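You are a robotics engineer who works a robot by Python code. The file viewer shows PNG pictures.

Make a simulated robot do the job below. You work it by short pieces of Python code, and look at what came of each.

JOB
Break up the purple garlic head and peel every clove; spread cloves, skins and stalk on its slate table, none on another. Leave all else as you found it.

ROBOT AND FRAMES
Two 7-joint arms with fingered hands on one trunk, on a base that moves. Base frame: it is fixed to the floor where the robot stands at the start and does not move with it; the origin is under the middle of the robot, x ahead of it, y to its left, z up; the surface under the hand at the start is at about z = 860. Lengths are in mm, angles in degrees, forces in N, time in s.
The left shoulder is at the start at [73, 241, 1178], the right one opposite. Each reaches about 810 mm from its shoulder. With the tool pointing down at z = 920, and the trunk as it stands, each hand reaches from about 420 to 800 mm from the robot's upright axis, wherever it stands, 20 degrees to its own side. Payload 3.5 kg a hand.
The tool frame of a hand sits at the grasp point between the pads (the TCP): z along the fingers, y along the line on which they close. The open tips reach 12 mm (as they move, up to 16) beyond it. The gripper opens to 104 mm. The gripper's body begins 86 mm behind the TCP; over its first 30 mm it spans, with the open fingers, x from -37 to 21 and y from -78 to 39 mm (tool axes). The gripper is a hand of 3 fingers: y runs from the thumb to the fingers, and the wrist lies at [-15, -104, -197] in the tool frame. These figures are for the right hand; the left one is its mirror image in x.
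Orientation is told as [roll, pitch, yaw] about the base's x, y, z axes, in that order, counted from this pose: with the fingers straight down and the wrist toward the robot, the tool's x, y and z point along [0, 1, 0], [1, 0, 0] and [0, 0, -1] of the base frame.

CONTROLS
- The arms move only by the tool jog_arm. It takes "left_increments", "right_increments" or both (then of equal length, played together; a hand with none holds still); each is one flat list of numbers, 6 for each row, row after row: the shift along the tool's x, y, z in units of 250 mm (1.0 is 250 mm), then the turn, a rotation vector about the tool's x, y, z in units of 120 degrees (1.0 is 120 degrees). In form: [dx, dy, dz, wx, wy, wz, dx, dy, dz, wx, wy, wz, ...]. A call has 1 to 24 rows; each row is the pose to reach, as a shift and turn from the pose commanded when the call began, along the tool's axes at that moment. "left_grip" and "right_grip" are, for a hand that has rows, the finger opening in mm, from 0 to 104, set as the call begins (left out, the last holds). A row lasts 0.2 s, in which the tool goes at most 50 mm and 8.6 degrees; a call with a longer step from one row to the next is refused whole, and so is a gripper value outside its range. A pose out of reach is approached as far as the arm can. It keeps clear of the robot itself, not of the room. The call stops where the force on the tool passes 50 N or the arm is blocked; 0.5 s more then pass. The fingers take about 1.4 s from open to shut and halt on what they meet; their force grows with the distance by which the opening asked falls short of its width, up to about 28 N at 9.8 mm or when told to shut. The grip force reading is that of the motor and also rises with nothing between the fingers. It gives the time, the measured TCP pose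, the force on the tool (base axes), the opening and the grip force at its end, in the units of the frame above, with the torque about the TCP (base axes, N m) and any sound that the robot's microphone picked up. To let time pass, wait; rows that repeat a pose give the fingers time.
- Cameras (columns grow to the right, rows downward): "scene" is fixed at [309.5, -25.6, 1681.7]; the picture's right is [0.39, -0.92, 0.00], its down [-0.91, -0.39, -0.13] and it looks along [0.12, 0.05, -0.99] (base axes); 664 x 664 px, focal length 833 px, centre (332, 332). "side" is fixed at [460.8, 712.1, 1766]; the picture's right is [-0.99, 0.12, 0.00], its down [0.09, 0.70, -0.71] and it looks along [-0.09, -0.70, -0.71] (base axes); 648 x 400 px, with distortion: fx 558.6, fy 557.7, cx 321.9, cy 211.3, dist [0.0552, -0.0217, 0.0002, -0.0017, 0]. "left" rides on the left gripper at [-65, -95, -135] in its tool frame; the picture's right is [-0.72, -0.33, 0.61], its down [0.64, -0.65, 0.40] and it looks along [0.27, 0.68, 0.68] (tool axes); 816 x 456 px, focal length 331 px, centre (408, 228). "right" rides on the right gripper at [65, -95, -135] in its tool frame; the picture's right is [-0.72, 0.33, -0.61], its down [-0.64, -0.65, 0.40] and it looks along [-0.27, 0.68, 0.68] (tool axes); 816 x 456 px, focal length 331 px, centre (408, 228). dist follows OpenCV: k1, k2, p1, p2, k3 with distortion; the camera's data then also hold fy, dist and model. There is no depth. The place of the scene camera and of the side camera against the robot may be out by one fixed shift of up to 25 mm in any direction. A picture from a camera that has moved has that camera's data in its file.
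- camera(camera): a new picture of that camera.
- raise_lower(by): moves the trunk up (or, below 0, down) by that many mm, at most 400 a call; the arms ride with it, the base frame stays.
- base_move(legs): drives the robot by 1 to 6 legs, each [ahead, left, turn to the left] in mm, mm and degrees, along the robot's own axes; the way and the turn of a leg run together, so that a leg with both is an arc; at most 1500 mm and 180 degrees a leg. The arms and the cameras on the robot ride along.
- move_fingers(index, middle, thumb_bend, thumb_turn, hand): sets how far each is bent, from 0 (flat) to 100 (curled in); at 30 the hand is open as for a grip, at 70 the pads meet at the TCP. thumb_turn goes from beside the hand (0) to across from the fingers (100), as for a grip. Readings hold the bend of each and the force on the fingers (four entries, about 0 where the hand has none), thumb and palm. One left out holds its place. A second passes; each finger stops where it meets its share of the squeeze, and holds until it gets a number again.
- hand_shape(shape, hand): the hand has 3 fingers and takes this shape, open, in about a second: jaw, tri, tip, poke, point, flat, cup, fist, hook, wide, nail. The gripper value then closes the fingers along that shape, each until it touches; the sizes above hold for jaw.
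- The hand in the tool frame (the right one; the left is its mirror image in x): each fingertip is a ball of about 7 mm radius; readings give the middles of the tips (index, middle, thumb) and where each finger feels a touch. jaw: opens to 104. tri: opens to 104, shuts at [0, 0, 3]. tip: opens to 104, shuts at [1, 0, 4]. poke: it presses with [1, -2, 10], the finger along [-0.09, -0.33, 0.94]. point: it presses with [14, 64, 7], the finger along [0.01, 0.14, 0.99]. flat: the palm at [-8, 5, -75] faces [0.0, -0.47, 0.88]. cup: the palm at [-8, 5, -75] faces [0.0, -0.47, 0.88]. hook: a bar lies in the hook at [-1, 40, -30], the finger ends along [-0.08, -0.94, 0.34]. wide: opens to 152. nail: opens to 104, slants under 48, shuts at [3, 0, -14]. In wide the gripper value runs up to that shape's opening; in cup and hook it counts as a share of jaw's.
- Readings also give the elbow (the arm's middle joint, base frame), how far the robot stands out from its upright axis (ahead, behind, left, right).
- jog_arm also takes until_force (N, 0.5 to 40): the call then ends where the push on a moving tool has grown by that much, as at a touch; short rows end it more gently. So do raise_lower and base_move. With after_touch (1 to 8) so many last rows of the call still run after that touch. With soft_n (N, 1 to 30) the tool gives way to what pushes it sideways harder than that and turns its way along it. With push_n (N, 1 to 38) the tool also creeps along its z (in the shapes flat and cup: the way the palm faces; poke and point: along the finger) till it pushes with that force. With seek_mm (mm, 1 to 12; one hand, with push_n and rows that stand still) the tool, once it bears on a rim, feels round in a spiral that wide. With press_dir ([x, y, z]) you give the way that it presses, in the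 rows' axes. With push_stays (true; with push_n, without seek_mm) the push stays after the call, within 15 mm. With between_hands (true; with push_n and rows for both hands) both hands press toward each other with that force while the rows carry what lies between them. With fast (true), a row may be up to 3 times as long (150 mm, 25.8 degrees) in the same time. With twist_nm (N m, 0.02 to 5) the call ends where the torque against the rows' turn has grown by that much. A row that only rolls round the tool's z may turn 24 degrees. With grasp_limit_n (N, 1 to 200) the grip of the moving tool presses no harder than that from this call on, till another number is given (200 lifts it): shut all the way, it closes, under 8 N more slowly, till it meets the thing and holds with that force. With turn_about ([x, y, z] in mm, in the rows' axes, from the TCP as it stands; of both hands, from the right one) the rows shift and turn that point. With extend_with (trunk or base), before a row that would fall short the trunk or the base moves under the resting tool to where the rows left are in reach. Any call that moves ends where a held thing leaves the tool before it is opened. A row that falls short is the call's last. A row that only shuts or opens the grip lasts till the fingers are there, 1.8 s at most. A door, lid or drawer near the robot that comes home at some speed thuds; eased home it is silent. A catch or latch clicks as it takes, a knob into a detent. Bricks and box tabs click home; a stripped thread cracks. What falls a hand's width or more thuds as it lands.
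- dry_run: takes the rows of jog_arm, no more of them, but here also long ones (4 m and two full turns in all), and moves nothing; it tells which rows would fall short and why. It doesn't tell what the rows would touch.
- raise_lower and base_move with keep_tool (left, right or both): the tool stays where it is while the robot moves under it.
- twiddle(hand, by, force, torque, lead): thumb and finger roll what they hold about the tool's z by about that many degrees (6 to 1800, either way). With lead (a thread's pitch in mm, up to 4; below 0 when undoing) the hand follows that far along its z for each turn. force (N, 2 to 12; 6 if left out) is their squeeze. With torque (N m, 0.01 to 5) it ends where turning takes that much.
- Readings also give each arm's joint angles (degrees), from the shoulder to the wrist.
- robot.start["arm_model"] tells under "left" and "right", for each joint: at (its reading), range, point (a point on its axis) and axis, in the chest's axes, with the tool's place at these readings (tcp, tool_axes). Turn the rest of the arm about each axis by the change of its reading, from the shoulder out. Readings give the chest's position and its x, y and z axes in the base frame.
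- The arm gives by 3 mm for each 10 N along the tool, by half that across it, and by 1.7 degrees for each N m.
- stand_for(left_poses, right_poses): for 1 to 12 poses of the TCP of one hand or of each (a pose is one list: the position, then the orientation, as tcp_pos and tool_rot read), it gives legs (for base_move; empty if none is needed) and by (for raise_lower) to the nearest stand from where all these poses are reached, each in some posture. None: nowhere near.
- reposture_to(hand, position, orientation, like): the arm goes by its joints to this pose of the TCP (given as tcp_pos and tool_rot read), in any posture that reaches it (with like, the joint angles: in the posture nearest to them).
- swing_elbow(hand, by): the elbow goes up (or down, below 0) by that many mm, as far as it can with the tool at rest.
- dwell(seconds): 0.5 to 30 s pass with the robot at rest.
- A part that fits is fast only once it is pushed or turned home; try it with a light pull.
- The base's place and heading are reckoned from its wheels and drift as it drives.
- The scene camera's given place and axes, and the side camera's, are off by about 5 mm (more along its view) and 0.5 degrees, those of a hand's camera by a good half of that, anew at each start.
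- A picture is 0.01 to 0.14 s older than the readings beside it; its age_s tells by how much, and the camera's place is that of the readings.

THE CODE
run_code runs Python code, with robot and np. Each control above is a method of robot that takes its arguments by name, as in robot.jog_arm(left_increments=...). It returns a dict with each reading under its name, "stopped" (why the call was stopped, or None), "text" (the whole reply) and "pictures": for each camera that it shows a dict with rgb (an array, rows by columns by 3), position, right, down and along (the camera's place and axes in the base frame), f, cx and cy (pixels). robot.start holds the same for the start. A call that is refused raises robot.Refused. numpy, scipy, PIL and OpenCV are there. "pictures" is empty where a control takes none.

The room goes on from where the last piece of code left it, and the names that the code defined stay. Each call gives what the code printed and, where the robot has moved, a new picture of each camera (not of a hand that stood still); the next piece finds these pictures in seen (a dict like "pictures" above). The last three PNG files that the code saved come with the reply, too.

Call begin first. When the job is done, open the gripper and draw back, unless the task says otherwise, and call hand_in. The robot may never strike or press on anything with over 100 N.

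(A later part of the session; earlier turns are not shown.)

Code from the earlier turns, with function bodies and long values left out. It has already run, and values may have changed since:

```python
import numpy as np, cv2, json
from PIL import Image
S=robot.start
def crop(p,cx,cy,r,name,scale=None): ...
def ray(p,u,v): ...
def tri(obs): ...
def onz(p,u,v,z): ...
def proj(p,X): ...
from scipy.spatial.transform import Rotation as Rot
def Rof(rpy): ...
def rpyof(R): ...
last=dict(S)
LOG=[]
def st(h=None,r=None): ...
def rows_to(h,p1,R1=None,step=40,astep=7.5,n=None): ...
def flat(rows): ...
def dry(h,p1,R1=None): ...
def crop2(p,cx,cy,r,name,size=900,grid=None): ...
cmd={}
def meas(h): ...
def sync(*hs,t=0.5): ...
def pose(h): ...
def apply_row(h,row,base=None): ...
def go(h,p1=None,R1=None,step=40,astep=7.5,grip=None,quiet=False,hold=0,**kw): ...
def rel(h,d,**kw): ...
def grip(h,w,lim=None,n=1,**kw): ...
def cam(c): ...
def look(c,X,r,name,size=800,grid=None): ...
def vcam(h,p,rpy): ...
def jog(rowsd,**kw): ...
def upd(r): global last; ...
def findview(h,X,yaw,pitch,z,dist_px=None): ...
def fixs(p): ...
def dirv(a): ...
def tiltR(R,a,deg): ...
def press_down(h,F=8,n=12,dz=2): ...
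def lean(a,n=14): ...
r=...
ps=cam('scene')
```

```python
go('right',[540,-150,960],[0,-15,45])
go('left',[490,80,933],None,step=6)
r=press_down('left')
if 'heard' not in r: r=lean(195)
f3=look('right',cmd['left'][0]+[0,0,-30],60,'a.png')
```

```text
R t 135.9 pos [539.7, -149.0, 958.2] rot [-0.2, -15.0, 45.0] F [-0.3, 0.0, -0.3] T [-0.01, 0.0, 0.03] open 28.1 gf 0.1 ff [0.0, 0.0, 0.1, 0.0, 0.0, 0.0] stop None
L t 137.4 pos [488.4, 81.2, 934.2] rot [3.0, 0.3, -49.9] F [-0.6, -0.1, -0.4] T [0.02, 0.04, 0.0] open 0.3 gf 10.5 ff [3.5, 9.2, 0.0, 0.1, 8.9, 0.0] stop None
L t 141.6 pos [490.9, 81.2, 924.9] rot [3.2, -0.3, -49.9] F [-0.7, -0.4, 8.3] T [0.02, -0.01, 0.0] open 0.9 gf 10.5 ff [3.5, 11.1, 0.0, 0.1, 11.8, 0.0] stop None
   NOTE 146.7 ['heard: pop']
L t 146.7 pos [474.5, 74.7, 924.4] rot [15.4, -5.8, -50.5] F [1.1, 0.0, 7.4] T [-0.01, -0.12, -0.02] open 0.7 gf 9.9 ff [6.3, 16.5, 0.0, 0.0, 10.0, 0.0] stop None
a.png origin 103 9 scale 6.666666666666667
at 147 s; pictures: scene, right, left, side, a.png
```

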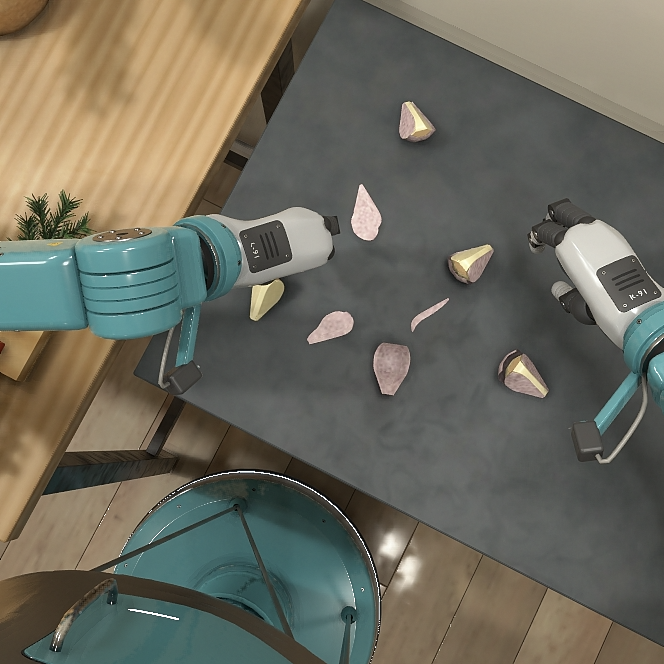

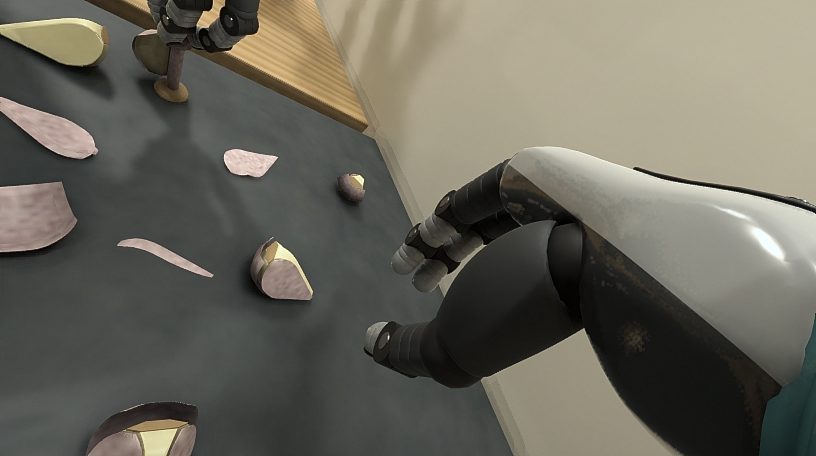

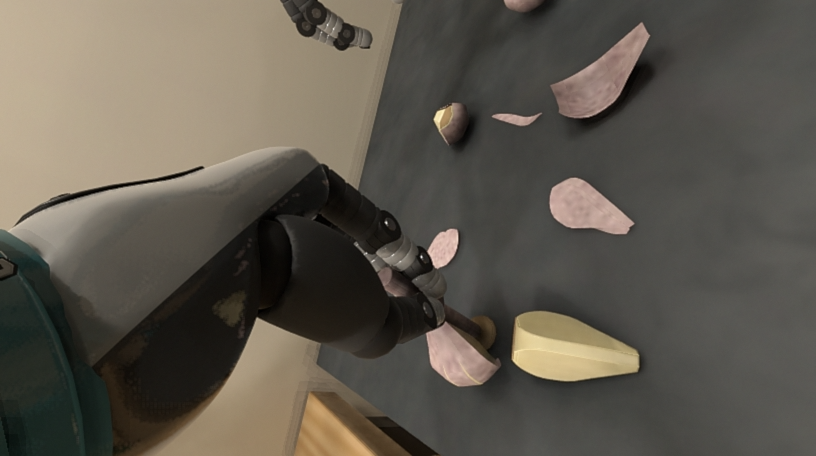

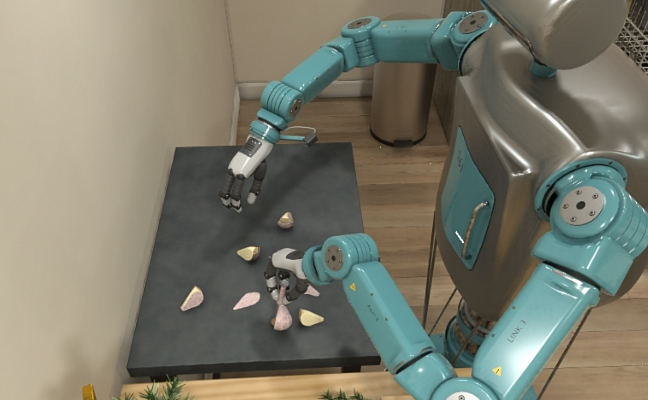

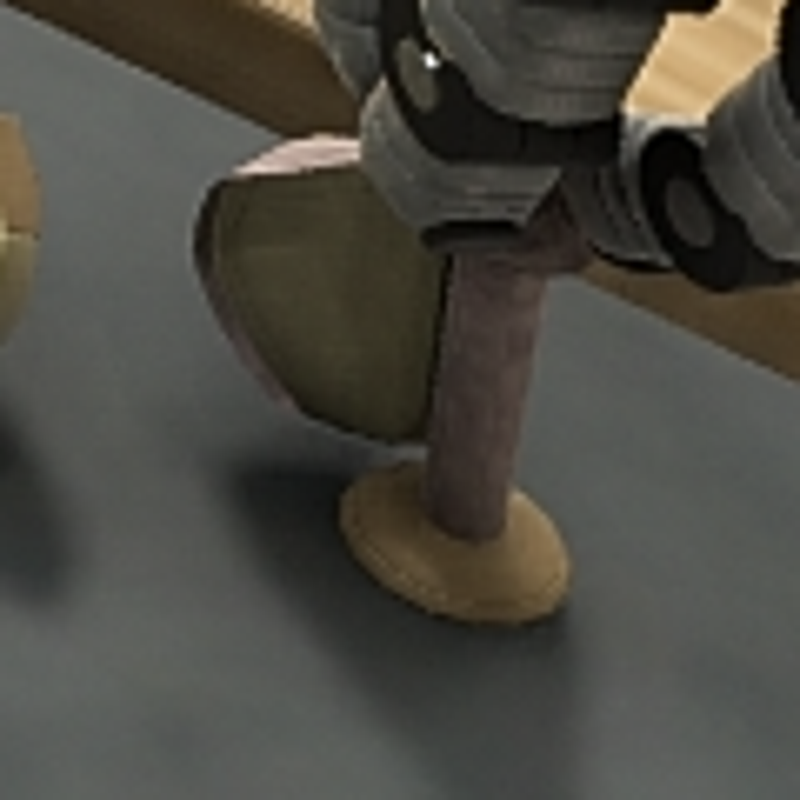

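```python
go('left',cmd['left'][0]+[0,0,12],None,step=3)
go('left',cmd['left'][0]+[5,0,30],None,step=6)
go('right',[520,-290,1000],[0,-15,35])
go('left',[520,0,968],[0,0,-50],step=15,astep=3)
dry('left',[605,-70,922],tiltR(Rof([0,0,-50]),110,20))
go('left',[610,-75,960],None,step=15)
go('left',[610,-75,934],None,step=5)
sync('right')
f3=look('right',cmd['left'][0]+[0,0,-30],50,'a.png')
r=press_down('left')
if 'heard' not in r: r=lean(120,n=10)
f3=look('right',cmd['left'][0]+[0,0,-30],50,'b.png')
```

```text
L t 147.8 pos [472.7, 76.7, 931.2] rot [15.0, -5.2, -50.6] F [0.1, 0.0, -1.4] T [0.01, 0.0, -0.01] open 3.8 gf 9.3 ff [3.9, 9.6, 0.0, 0.0, 9.2, 0.0] stop None
L t 149.3 pos [477.3, 78.0, 962.2] rot [15.0, -5.2, -50.6] F [0.3, 0.2, -0.2] T [-0.02, 0.03, 0.0] open 3.8 gf 10.0 ff [3.9, 9.8, 0.1, 0.1, 9.2, 0.0] stop None
R t 150.6 pos [519.1, -289.0, 998.3] rot [0.0, -15.4, 35.0] F [-0.4, -0.1, -0.3] T [0.0, 0.04, 0.02] open 28.1 gf 0.1 ff [0.2, 0.1, 0.0, 0.1, 0.0, 0.0] stop None
L t 152.4 pos [520.5, 2.5, 966.9] rot [-0.1, 0.3, -49.9] F [-0.9, 0.5, 0.1] T [0.01, -0.01, 0.0] open 1.8 gf 8.6 ff [4.8, 10.5, 0.0, 0.0, 8.5, 0.0] stop None
left [605, -70, 922] every row is in reach
left fingertips at the last pose, as now bent (base frame): [[601.0, -75.0, 921.0], [618.0, -69.0, 920.0], [600.0, -61.0, 917.0]]
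L t 154.4 pos [611.6, -73.5, 960.2] rot [0.0, 0.1, -50.0] F [0.0, -0.4, 0.4] T [0.03, -0.02, -0.03] open 2.3 gf 7.0 ff [8.0, 13.9, 0.0, 0.1, 9.8, 0.1] stop None
L t 156.0 pos [609.7, -73.0, 933.2] rot [0.0, 0.1, -49.9] F [-0.5, -0.5, -0.9] T [0.0, 0.0, -0.02] open 2.7 gf 8.1 ff [3.0, 7.4, 0.1, 0.1, 6.9, 0.0] stop None
a.png origin 240 89 scale 8.0
L t 162.1 pos [611.8, -73.6, 925.1] rot [0.2, -0.4, -50.0] F [-0.1, 0.0, 10.4] T [0.01, 0.04, 0.02] open 2.9 gf 10.0 ff [5.1, 11.5, 0.0, 0.1, 11.9, 0.0] stop None
   NOTE 168.4 ['heard: pop']
L t 168.4 pos [599.9, -53.2, 924.4] rot [-3.2, -18.1, -49.4] F [0.3, -1.4, 9.0] T [-0.01, -0.07, -0.02] open 3.2 gf 9.8 ff [6.1, 12.7, 0.1, 0.0, 9.1, 0.0] stop None
b.png origin 216 82 scale 8.0
at 168 s; pictures: scene, right, left, side, a.png, b.png
```

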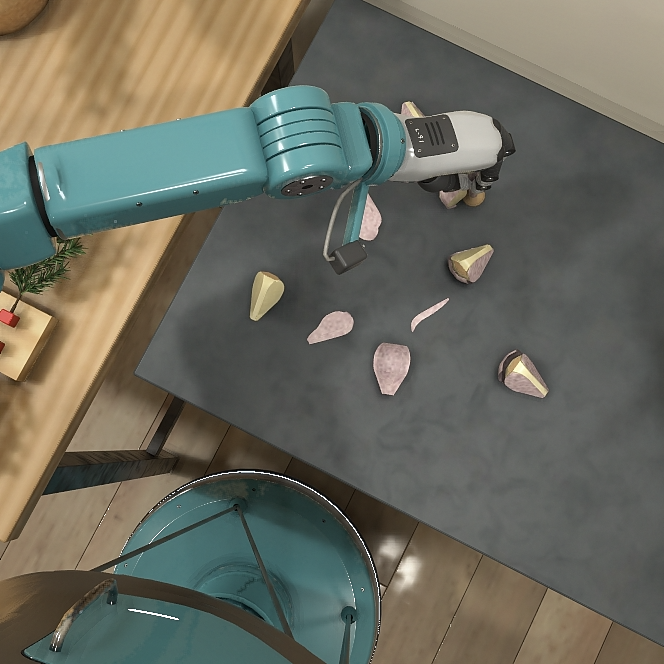

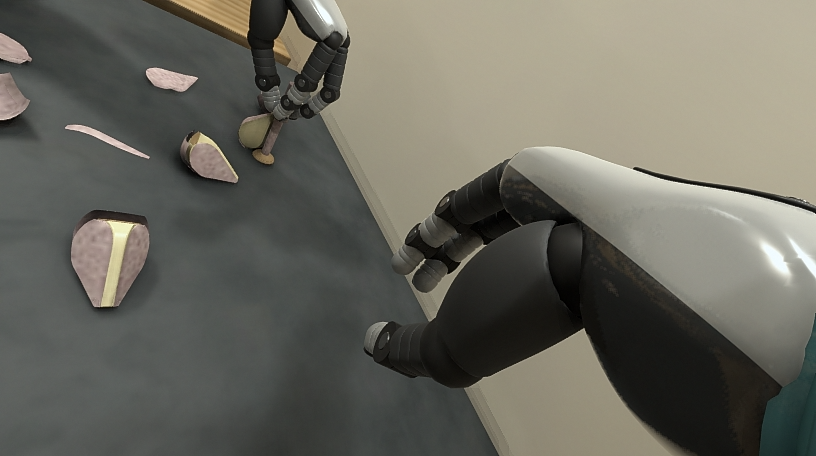

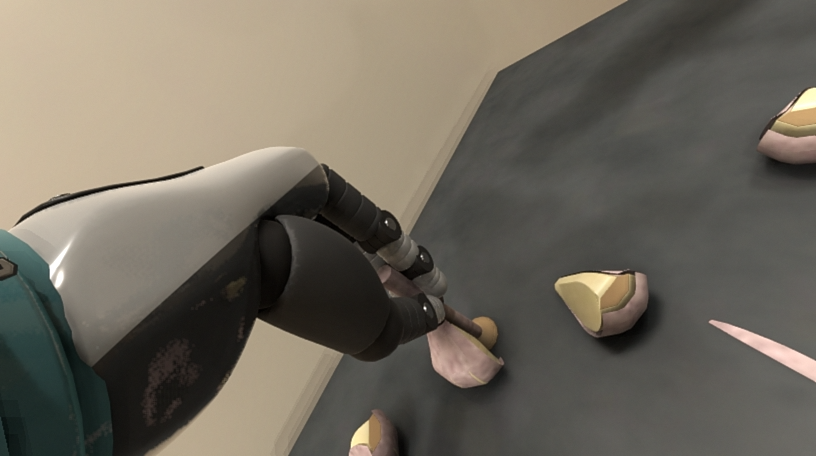

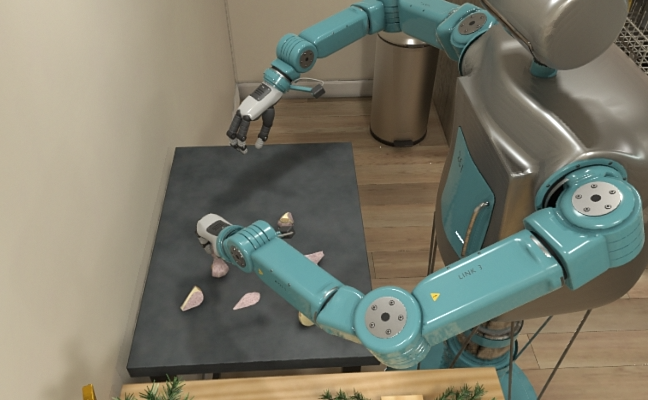

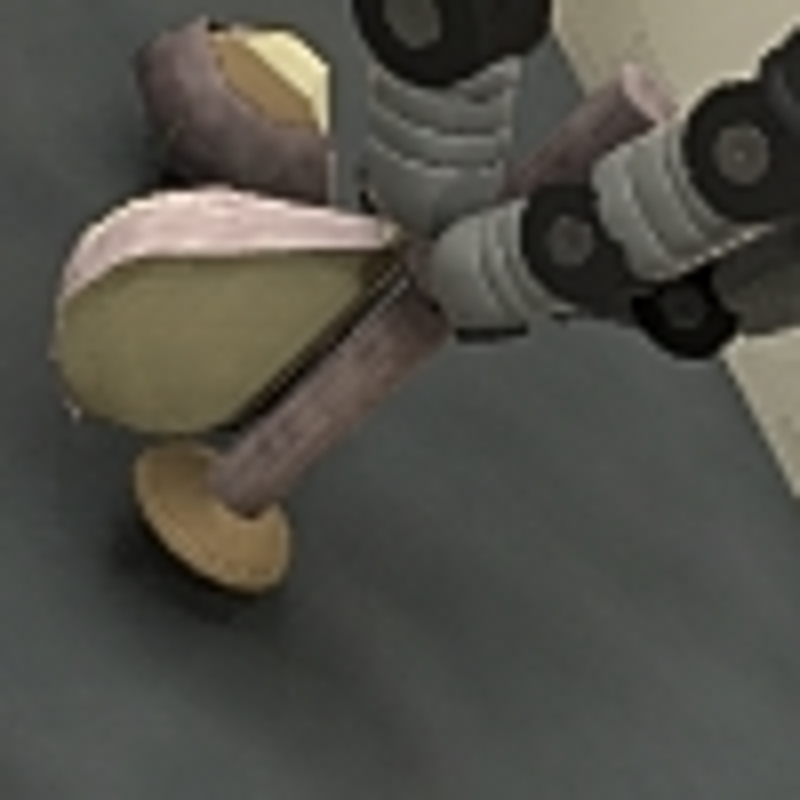

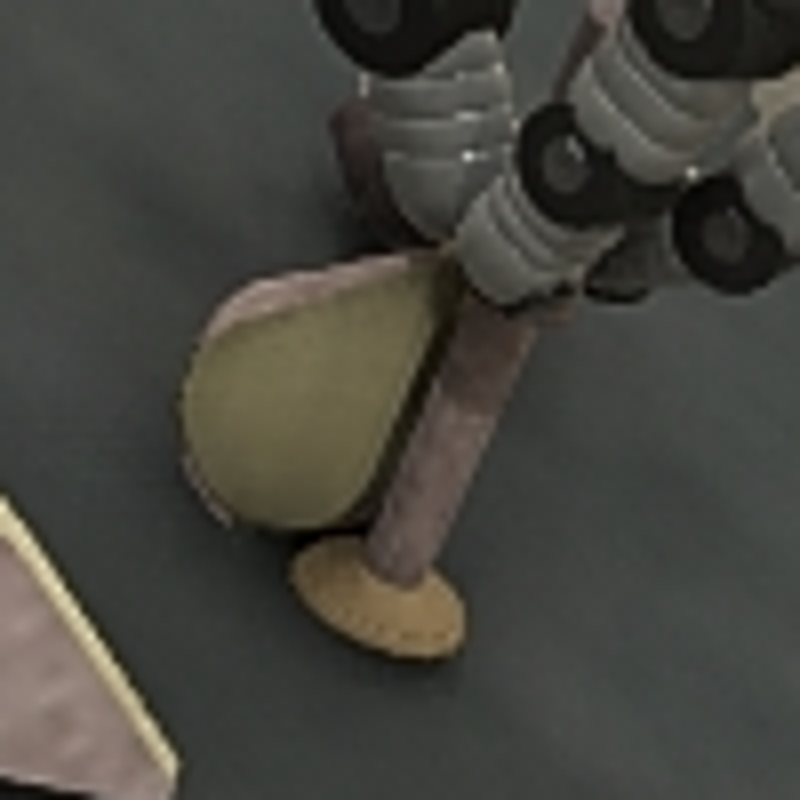

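```python
go('left',cmd['left'][0]+[0,0,10],None,step=2)
go('left',cmd['left'][0]+[3,-12,14],None,step=2)
f3=look('right',cmd['left'][0]+[0,0,-40],60,'b.png')
```

```text
NOTE 169.9 ['heard: pop']
L t 169.9 pos [597.1, -52.1, 927.4] rot [-3.3, -17.3, -49.3] F [-0.3, -0.2, 0.3] T [0.01, -0.01, 0.0] open 2.8 gf 7.1 ff [7.7, 10.6, 0.0, 0.0, 6.6, 0.0] stop None
L t 172.4 pos [602.1, -65.2, 942.3] rot [-3.3, -17.3, -49.3] F [0.3, -0.1, 0.3] T [-0.02, 0.01, 0.01] open 4.2 gf 7.0 ff [4.9, 8.0, 0.0, 0.0, 5.6, 0.0] stop None
b.png origin 219 74 scale 6.666666666666667
at 172 s; pictures: scene, left, side, b.png
```

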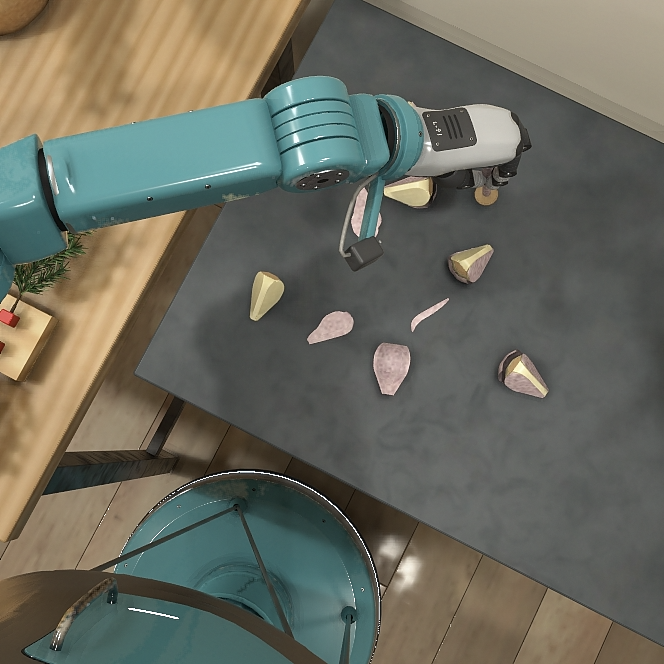

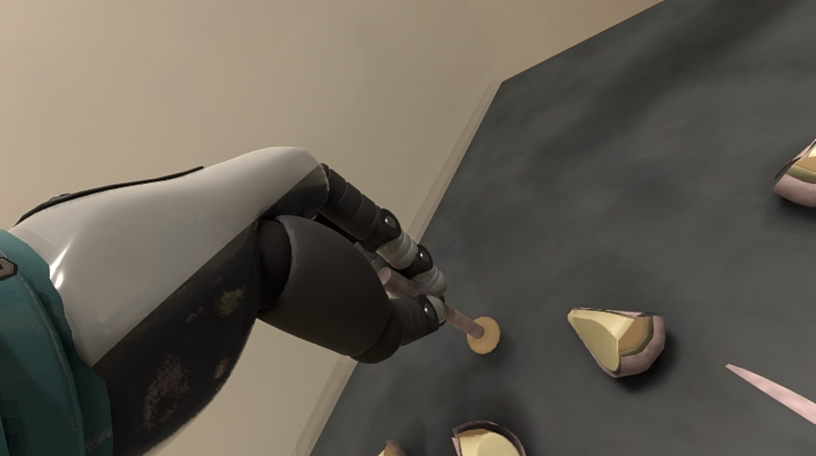

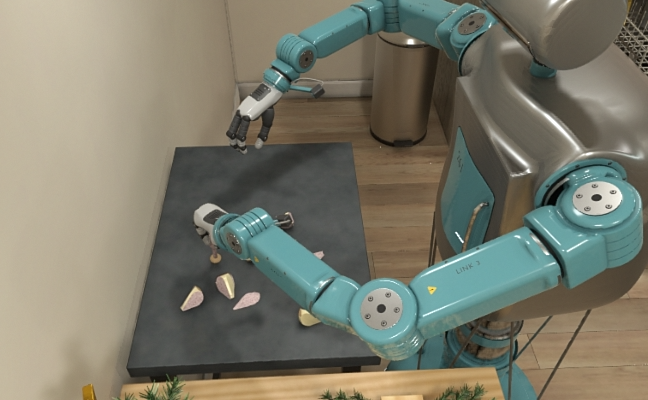

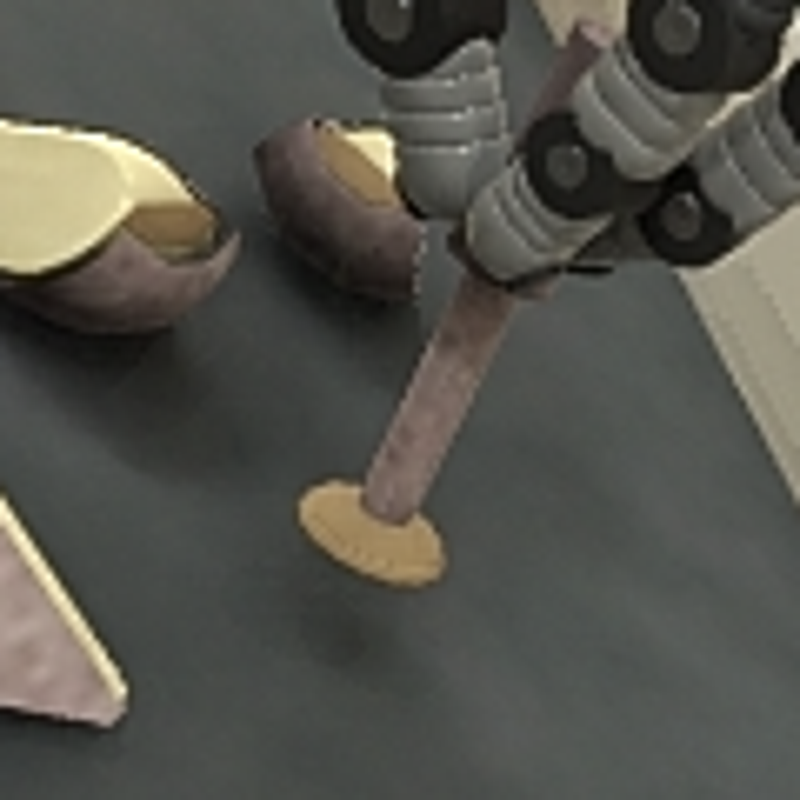

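```python
go('left',cmd['left'][0]+[0,0,15],None,step=6)
Rt=tiltR(Rof([0,0,-50]),130,38)
dry('left',[655,-135,918],Rt)
go('left',[655,-135,945],Rt,step=12,astep=3)
print(last['left_elbow'])
r=press_down('left',F=1.5,n=20)
f3=look('right',cmd['left'][0]+[10,-10,-30],70,'b.png')
```

```text
L t 173.5 pos [601.6, -63.6, 956.2] rot [-3.3, -17.3, -49.3] F [1.1, 0.2, -0.5] T [0.01, -0.02, 0.01] open 4.2 gf 7.3 ff [4.9, 7.9, 0.0, 0.1, 5.6, 0.1] stop None
left [655, -135, 918] every row is in reach
left fingertips at the last pose, as now bent (base frame): [[653.0, -141.0, 916.0], [668.0, -134.0, 919.0], [651.0, -128.0, 910.0]]
L t 175.6 pos [655.8, -133.1, 944.5] rot [0.1, -38.1, -49.7] F [0.5, 0.1, 0.0] T [0.0, 0.0, -0.01] open 3.2 gf 8.3 ff [4.6, 8.5, 0.1, 0.0, 6.2, 0.0] stop None
[322.2, 204.4, 1097.6]
L t 184.3 pos [656.1, -132.5, 922.8] rot [0.2, -38.1, -49.8] F [0.4, 0.5, 1.8] T [-0.02, -0.03, 0.01] open 2.2 gf 6.9 ff [4.6, 8.6, 0.0, 0.0, 5.4, 0.0] stop None
b.png origin 278 131 scale 5.714285714285714
at 184 s; pictures: scene, left, side, b.png
```

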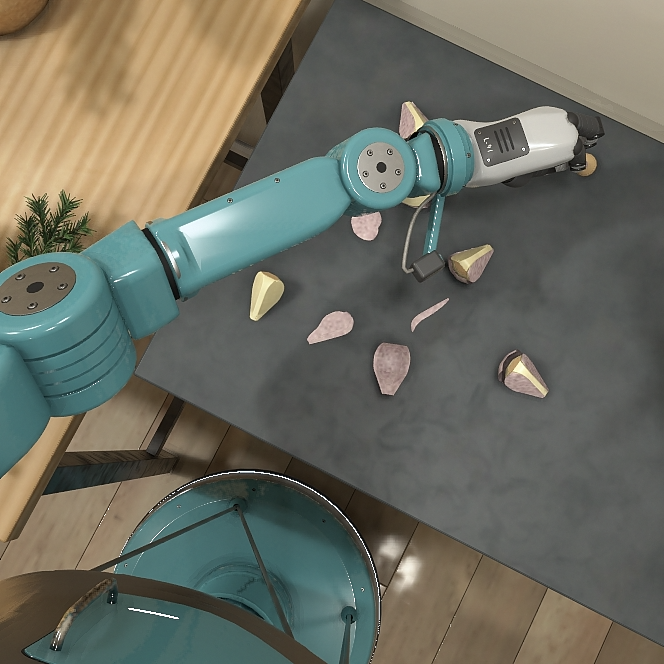

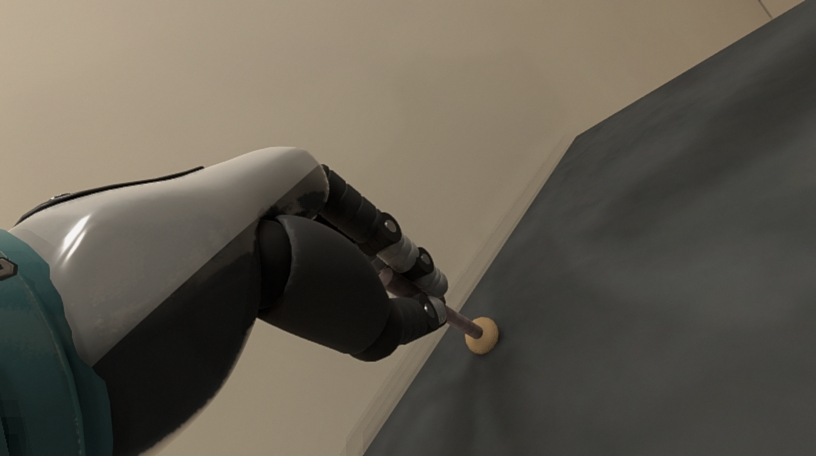

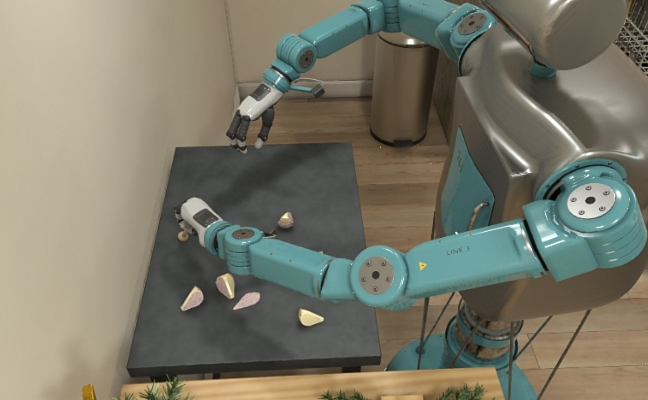

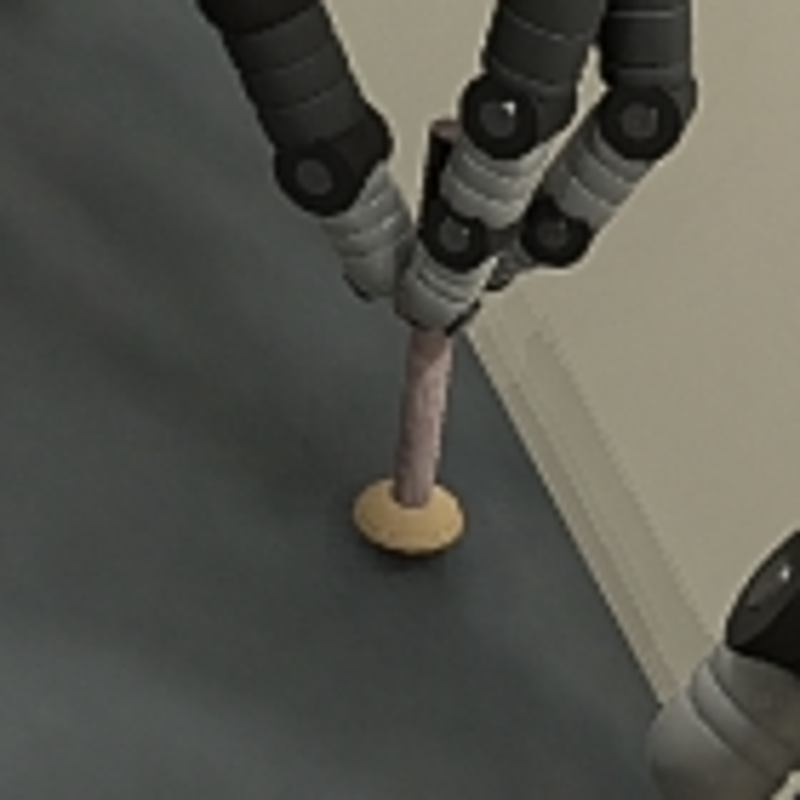

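```python
grip('left',0,lim=3,n=2)
go('left',cmd['left'][0]+[-4,12,-8],tiltR(cmd['left'][1],130,5),step=2,astep=1)
go('left',cmd['left'][0]+[-3,9,-10],None,step=2)
f3=look('right',cmd['left'][0]+[10,-10,-20],70,'a.png')
grip('left',16,n=3)
grip('left',40,n=3)
f3=look('right',cmd['left'][0]+[10,-10,-20],70,'b.png')
```

```text
L t 185.2 pos [655.9, -132.3, 922.6] rot [0.2, -38.1, -49.8] F [-1.3, 1.2, 3.0] T [-0.03, 0.02, -0.02] open 0.8 gf 3.1 ff [2.4, 4.3, 0.0, 0.1, 2.4, 0.0] stop None
   tips [[-8.7, 3.8, 3.6], [9.6, 7.8, 3.8], [-1.1, -10.0, 3.4]] touch [[-4.2, 2.3, 4.6], [4.1, 4.2, 3.8], [0.8, -4.7, 4.6]]
L t 187.2 pos [650.9, -119.2, 913.3] rot [0.1, -42.9, -49.9] F [-0.1, -0.3, 0.0] T [0.01, -0.01, -0.02] open 1.4 gf 3.0 ff [2.8, 3.7, 0.0, 0.0, 2.6, 0.1] stop None
L t 189.0 pos [648.5, -112.1, 903.6] rot [0.2, -43.1, -49.7] F [-0.8, 1.6, 4.0] T [-0.07, -0.09, 0.0] open 1.4 gf 3.1 ff [4.8, 5.9, 0.0, 0.0, 4.0, 0.1] stop None
a.png origin 262 121 scale 5.714285714285714
L t 190.9 pos [648.5, -112.2, 903.7] rot [0.2, -43.2, -49.9] F [-0.5, 0.2, 0.4] T [-0.01, -0.02, 0.0] open 14.7 gf 0.3 ff [0.1, 0.0, 0.0, 0.0, 0.0, 0.0] stop None
   tips [[-8.6, 14.9, 3.7], [8.5, 14.6, 3.9], [-0.2, -16.5, 3.2]] touch None
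L t 192.3 pos [648.5, -112.1, 903.6] rot [0.2, -43.1, -49.8] F [-0.4, 0.1, -0.7] T [0.04, 0.02, -0.03] open 37.5 gf 0.2 ff [0.0, 0.0, 0.0, 0.0, 0.0, 0.0] stop None
   tips [[-7.9, 26.4, 4.0], [8.4, 27.3, 3.7], [0.5, -26.6, 3.5]] touch None
b.png origin 262 121 scale 5.714285714285714
at 192 s; pictures: scene, left, side, a.png, b.png
```

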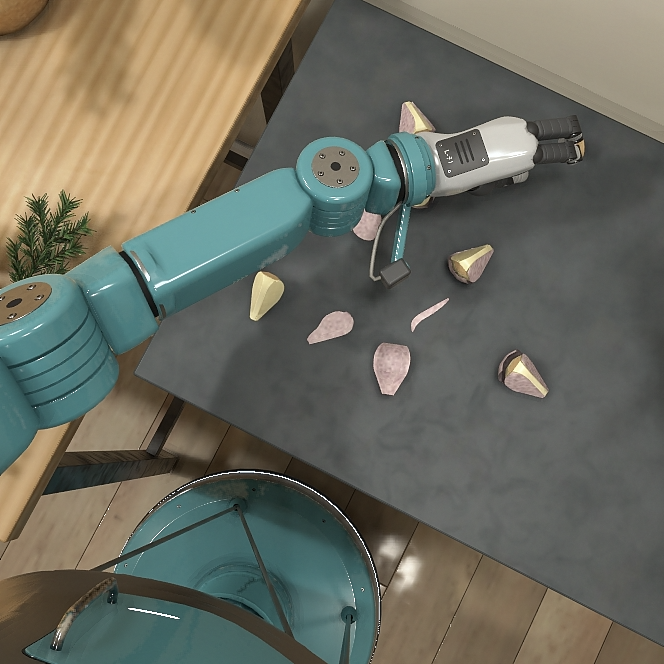

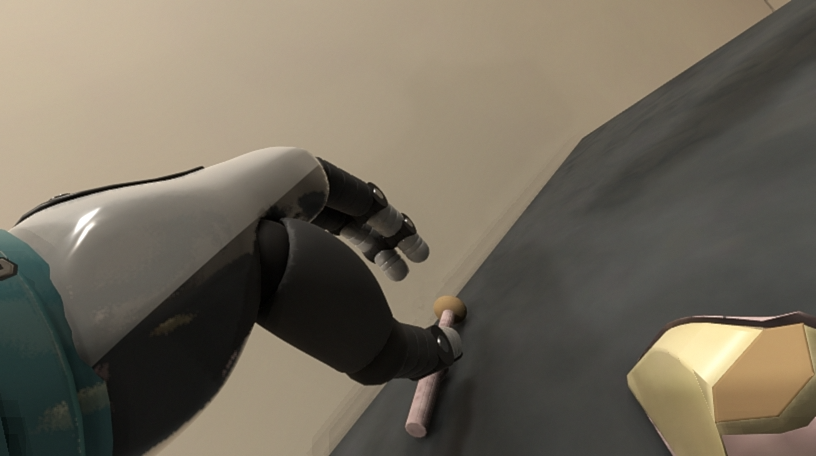

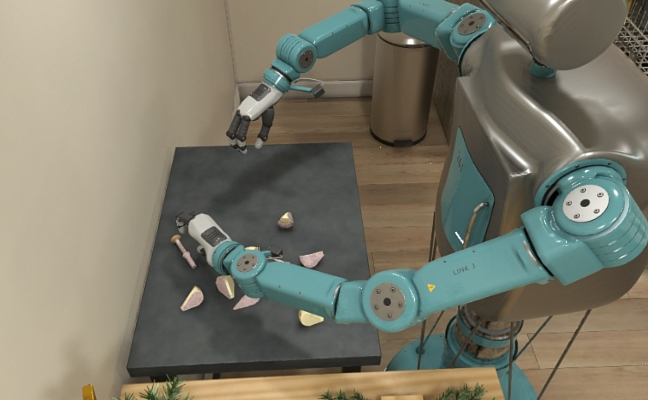

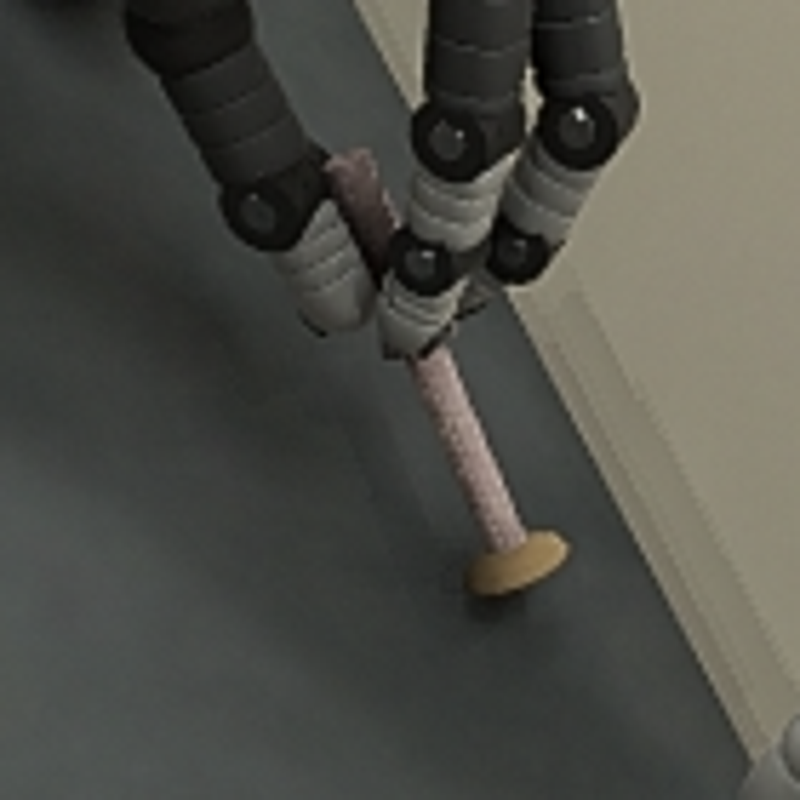

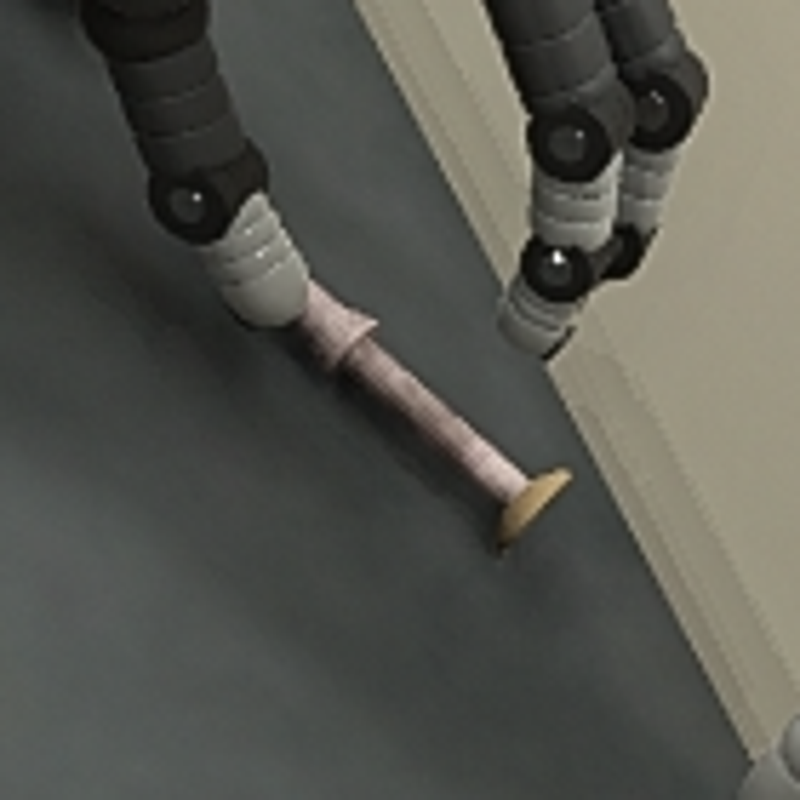

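```python
rel('left',[-10,0,60],step=12)
go('left',[540,20,1020],[0,-10,-45],step=30)
go('left',[470,170,1040],[0,0,-30],step=30)
upd(robot.dwell(seconds=2))
def topview(name='a.png',box=(330,700,-230,150),s=2.4,n=3,z=865):
    ims=[cam('scene') for i in range(n)]; p=fixs(ims[0]); rgb=np.mean([q['rgb'].astype(float) for q in ims],0).astype(np.float32)
    x0,x1,y0,y1=box
    H,W=int((x1-x0)*s),int((y1-y0)*s)
    Xg,Yg=np.meshgrid(x1-np.arange(H)/s,y1-np.arange(W)/s,indexing='ij')
    d=np.stack([Xg,Yg,np.full_like(Xg,z)],-1)-p['position']
    zz=d@p['along'];U=p['cx']+p['f']*(d@p['right'])/zz-0.5;V=p['cy']+p['f']*(d@p['down'])/zz-0.5
    a=np.clip(cv2.remap(rgb,U.astype(np.float32),V.astype(np.float32),cv2.INTER_CUBIC),0,255).astype(np.uint8)
    g=20 if s>4 else 50
    for x in range((int(x0)//g+1)*g,int(x1),g):
        r=int((x1-x)*s); cv2.putText(a,str(x),(2,r+4),0,0.45,(0,255,255),1)
        for y in range((int(y0)//g+1)*g,int(y1),g):
            c=int((y1-y)*s); cv2.drawMarker(a,(c,r),(0,255,255),cv2.MARKER_CROSS,5,1)
    for y in range((int(y0)//g+1)*g,int(y1),g):
        cv2.putText(a,str(y),(int((y1-y)*s)-12,12),0,0.45,(0,255,255),1)
    Image.fromarray(a).save(name)
    return lambda c,r:np.array([x1-r/s,y1-c/s,z])
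tv=topview(box=(340,720,-220,150),s=3)
```

```text
L t 193.9 pos [637.9, -112.9, 962.1] rot [0.2, -43.1, -49.8] F [-0.6, -0.7, -0.1] T [0.0, -0.03, -0.03] open 37.5 gf 0.1 ff [0.0, 0.1, 0.0, 0.0, 0.0, 0.0] stop None
   NOTE 195.6 ['left hand out of reach, approached as far as the arm can: row 6 (row 6: joint 3, 5 at its end (1 is at the shoulder); short by 21.0 mm and 5.0 degrees)']
L t 195.6 pos [555.3, 7.3, 1012.7] rot [-1.3, -14.1, -46.0] F [-0.8, -0.6, 0.0] T [0.03, 0.01, 0.02] open 37.8 gf 0.0 ff [0.0, 0.0, 0.1, 0.0, 0.0, 0.0] stop None
   NOTE 196.3 ['left hand out of reach, approached as far as the arm can: row 1 (row 1: joint 3, 5 at its end (1 is at the shoulder); short by 11.0 mm and 2.0 degrees)']
L t 196.3 pos [549.6, 24.3, 1014.9] rot [-2.2, -13.8, -45.3] F [-0.1, -0.2, -0.2] T [-0.02, 0.02, 0.03] open 37.8 gf 0.0 ff [0.0, 0.1, 0.1, 0.0, 0.1, 0.0] stop None
at 198 s; pictures: scene, left, side, a.png
```

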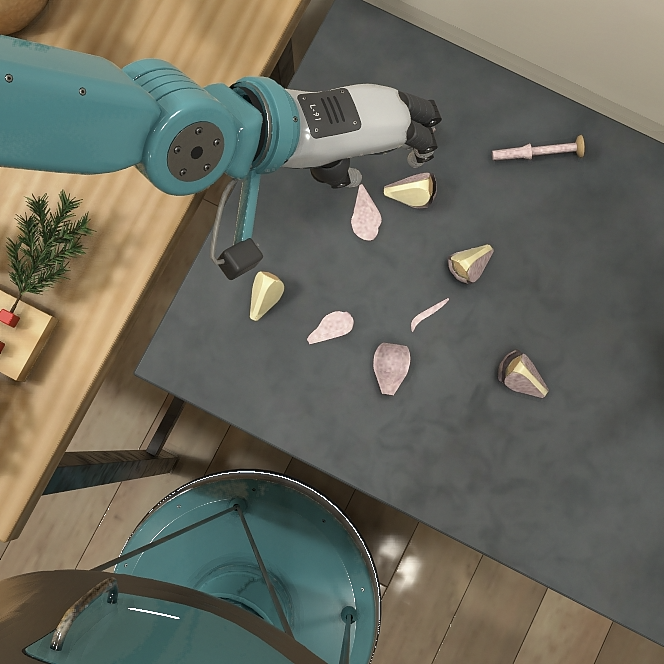

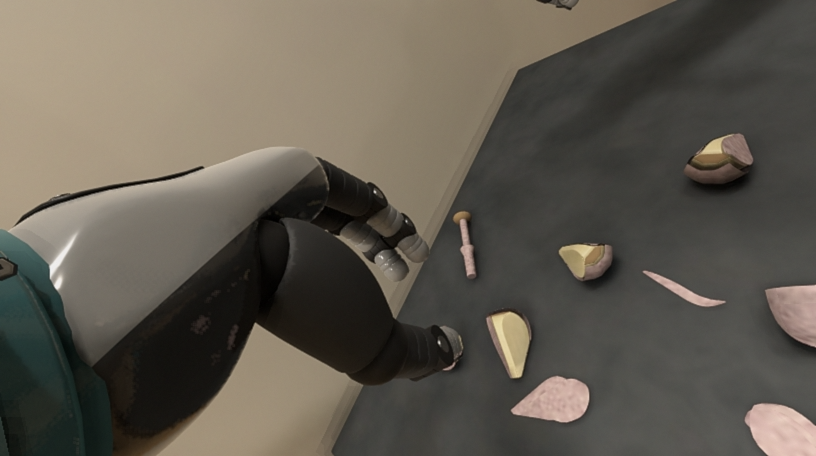

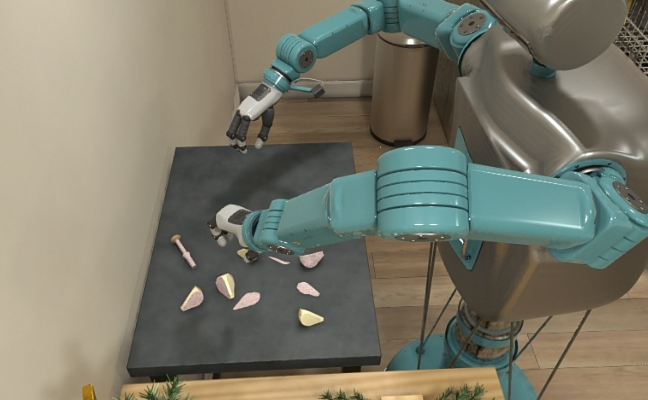

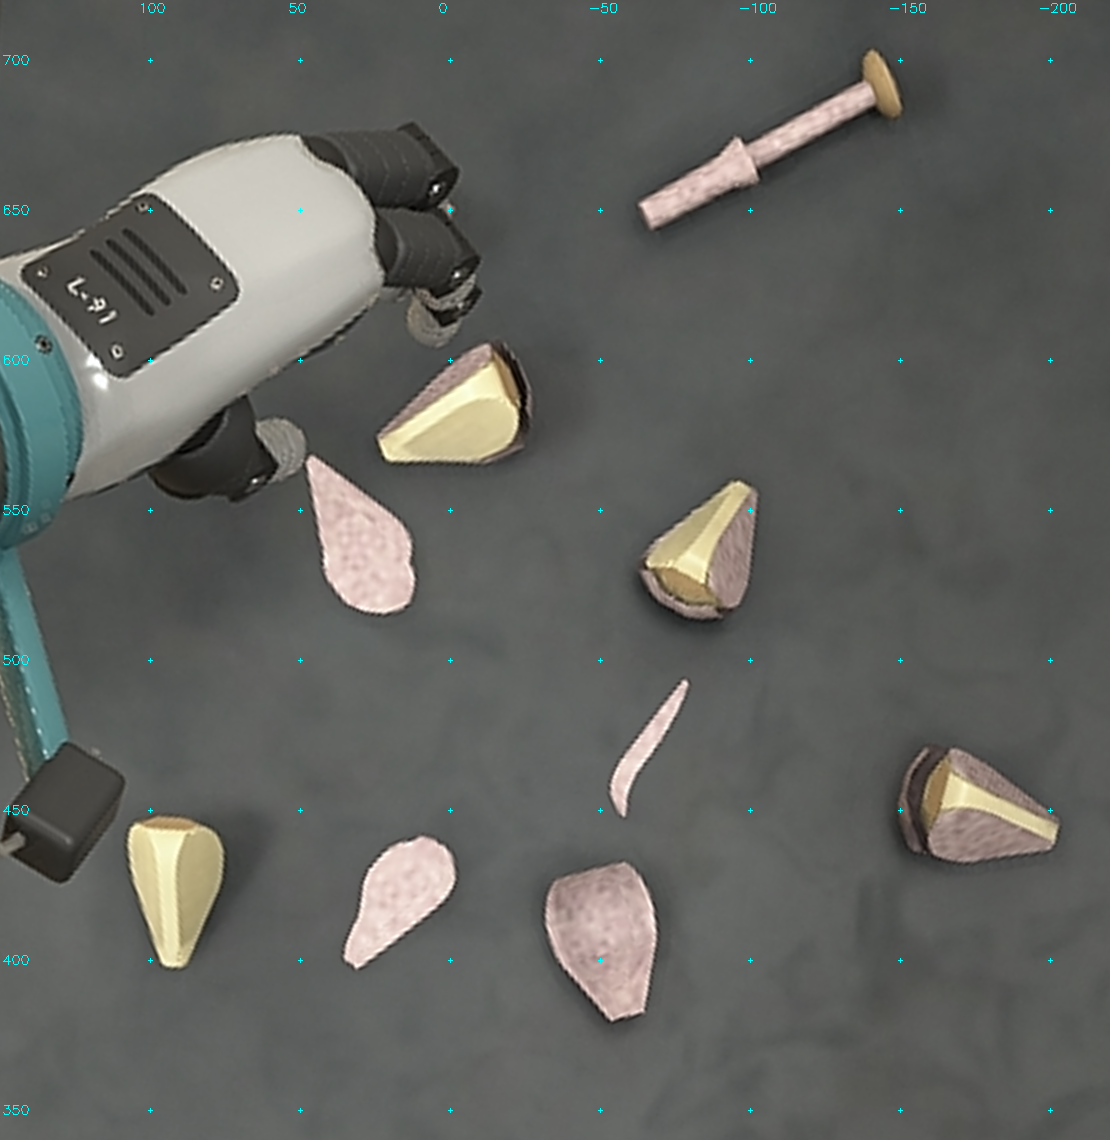

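```python
sync(); st()
print(last['left_joint angles'],last['left_elbow'],last['chest position'])
good=[l for l in LOG if abs(l.get('t',0)-53.4)<0.06][-1]; print(good['left_joint angles'],good['left_tcp_pos'],good['left_tool_rot'])
for l in LOG[-22:]: print(l['t'],l['left_joint angles'],l['left_elbow'])
AM=S['arm_model']
def fk(h,q,pts=False):
    m=AM[h];T=np.eye(4);out=[]
    for i in range(7):
        a=np.array(m['axis'][i]);p=np.array(m['point'][i]);out.append((T@np.r_[p,1])[:3])
        R=Rot.from_rotvec(a/np.linalg.norm(a)*(q[i]-m['at'][i]),degrees=True).as_matrix()
        M=np.eye(4);M[:3,:3]=R;M[:3,3]=p-R@p;T=T@M
    out.append((T@np.r_[m['tcp'],1])[:3])
    C=np.array(last['chest axes']).T;c=np.array(last['chest position'])
    return np.array([c+C@o for o in out])
q0=np.array(last['left_joint angles']);q1=np.array(good['left_joint angles'])
for s in np.linspace(0,1,9):
    o=fk('left',q0+(q1-q0)*s); print(o[3].round(),o[5].round(),o[7].round())
```

```text
L t 198.8 pos [549.4, 24.6, 1014.9] rot [-2.1, -13.7, -45.3] F [1.4, 0.2, -0.3] T [0.02, -0.01, -0.02] open 37.8 gf 0.0 ff [0.0, 0.0, 0.0, 0.1, 0.0, 0.0] stop None
R t 198.8 pos [516.8, -287.4, 998.7] rot [-0.1, -15.3, 35.0] F [-0.6, 0.4, 0.3] T [0.0, 0.01, 0.0] open 28.1 gf 0.1 ff [0.0, 0.0, 0.1, 0.0, 0.1, 0.0] stop None
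[126.7, 14.1, -146.7, 99.4, 163.7, 8.7, -32.4] [321.4, 298.3, 1370.3] [35.4, -0.7, 1240.2]
[69.3, 31.0, -44.9, 112.6, 63.5, -90.8, 19.0] [481.4, 90.9, 1100.2] [0.3, -0.5, -44.8]
176.3 [66.4, -1.9, -73.2, 43.3, 107.2, -7.6, -51.2] [324.1, 200.0, 1096.8]
177.0 [65.5, -2.8, -70.8, 42.0, 107.4, -8.7, -54.1] [321.5, 195.4, 1093.9]
177.8 [66.1, -2.5, -73.5, 41.6, 115.9, -7.6, -60.1] [319.9, 197.9, 1095.8]
178.4 [65.8, -2.8, -72.6, 41.3, 115.8, -7.9, -60.9] [319.4, 199.5, 1097.4]
179.1 [65.1, -3.3, -70.9, 40.4, 115.7, -8.7, -62.8] [320.1, 195.9, 1094.8]
179.8 [64.8, -3.4, -70.6, 40.4, 115.6, -8.7, -63.1] [317.1, 195.1, 1093.4]
180.7 [65.6, -3.8, -72.7, 39.0, 125.4, -8.3, -71.0] [318.5, 194.2, 1094.6]
181.4 [65.1, -4.2, -71.4, 38.3, 125.2, -8.9, -72.1] [315.2, 192.1, 1093.9]
182.1 [64.7, -4.5, -70.4, 37.8, 125.0, -9.3, -73.0] [317.2, 192.3, 1088.1]
182.8 [64.2, -4.9, -69.2, 37.1, 124.9, -9.7, -74.3] [317.8, 188.1, 1093.4]
183.6 [63.7, -5.3, -68.0, 36.4, 124.8, -10.3, -75.6] [317.2, 186.8, 1090.7]
184.3 [63.4, -5.6, -67.0, 35.9, 124.7, -10.7, -76.5] [311.8, 182.9, 1090.5]
185.2 [63.4, -5.6, -67.2, 36.0, 124.7, -10.6, -76.4] [311.8, 182.9, 1090.5]
187.2 [57.9, -4.0, -59.5, 38.2, 140.1, -12.8, -100.4] [298.9, 194.8, 1064.7]
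189.0 [56.1, -2.9, -57.7, 39.4, 139.5, -13.6, -101.9] [295.2, 199.5, 1059.1]
190.9 [56.1, -2.7, -57.9, 39.8, 139.4, -13.4, -101.6] [298.8, 206.1, 1057.6]
192.3 [56.0, -2.7, -57.9, 39.8, 139.4, -13.4, -101.6] [298.8, 206.1, 1057.6]
193.9 [67.3, 8.2, -80.9, 59.7, 144.0, 2.0, -80.6] [324.9, 256.6, 1098.8]
195.6 [126.0, 11.0, -146.3, 97.0, 164.9, 9.0, -32.4] [326.7, 282.3, 1370.6]
196.3 [126.7, 14.2, -146.7, 99.4, 163.7, 8.7, -32.4] [321.4, 298.3, 1370.3]
198.3 [126.7, 14.1, -146.7, 99.4, 163.7, 8.7, -32.4] [321.4, 298.3, 1370.3]
198.8 [126.7, 14.1, -146.7, 99.4, 163.7, 8.7, -32.4] [321.4, 298.3, 1370.3]
[ 322.  298. 1370.] [ 460.  145. 1180.] [ 548.   24. 1014.]
[ 334.  304. 1339.] [ 441.  105. 1174.] [ 463.  -43. 1007.]
[ 341.  311. 1308.] [ 424.   75. 1182.] [ 395.  -76. 1020.]
[ 345.  320. 1277.] [ 412.   59. 1198.] [ 354.  -85. 1037.]
[ 345.  329. 1246.] [ 406.   57. 1221.] [ 343.  -78. 1054.]
[ 341.  340. 1217.] [ 405.   69. 1244.] [ 359.  -60. 1067.]
[ 332.  352. 1188.] [ 408.   93. 1266.] [ 394.  -29. 1079.]
[ 321.  364. 1161.] [ 413.  129. 1282.] [ 439.   20. 1089.]
[ 305.  378. 1136.] [ 415.  174. 1293.] [ 480.   90. 1097.]
at 199 s; pictures: scene, side
```

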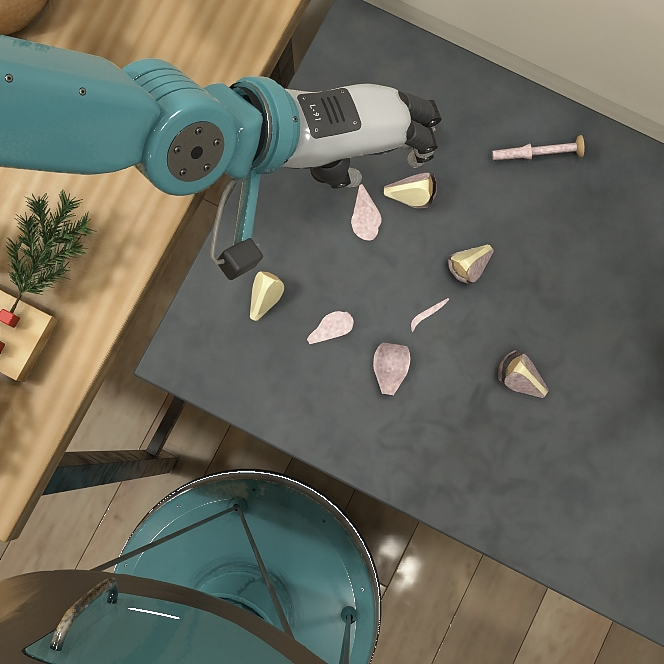

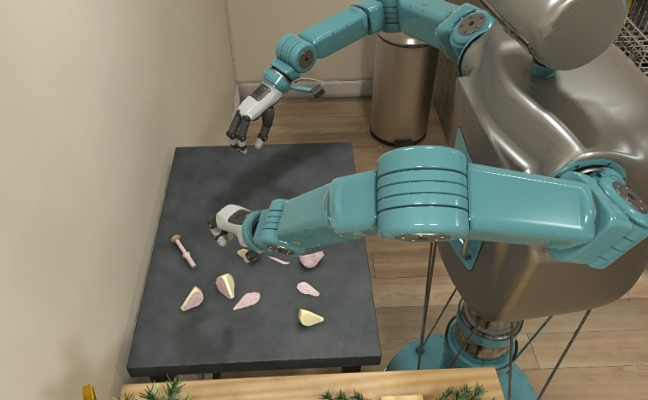

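```python
r=upd(robot.reposture_to(hand='left',position=[481,91,1100],orientation=[0,0,-45],like=good['left_joint angles'])); sync(); st('left'); print(last['left_joint angles'])
go('left',[450,170,1090],[0,0,-30])
tv=topview(box=(340,720,-220,150),s=3)
```

```text
L t 202.6 pos [479.9, 90.9, 1100.6] rot [-0.2, 0.2, -45.0] F [0.2, -0.3, -0.7] T [-0.01, -0.02, 0.0] open 37.8 gf 0.0 ff [0.1, 0.0, 0.0, 0.1, 0.0, 0.0] stop None
[70.4, 31.0, -45.2, 111.9, 64.7, -91.1, 19.0]
L t 203.7 pos [449.4, 169.1, 1087.5] rot [0.2, -0.5, -29.9] F [0.1, 0.7, 0.8] T [0.01, -0.02, 0.03] open 37.8 gf 0.1 ff [0.1, 0.0, 0.1, 0.0, 0.1, 0.0] stop None
at 204 s; pictures: scene, left, side, a.png
```

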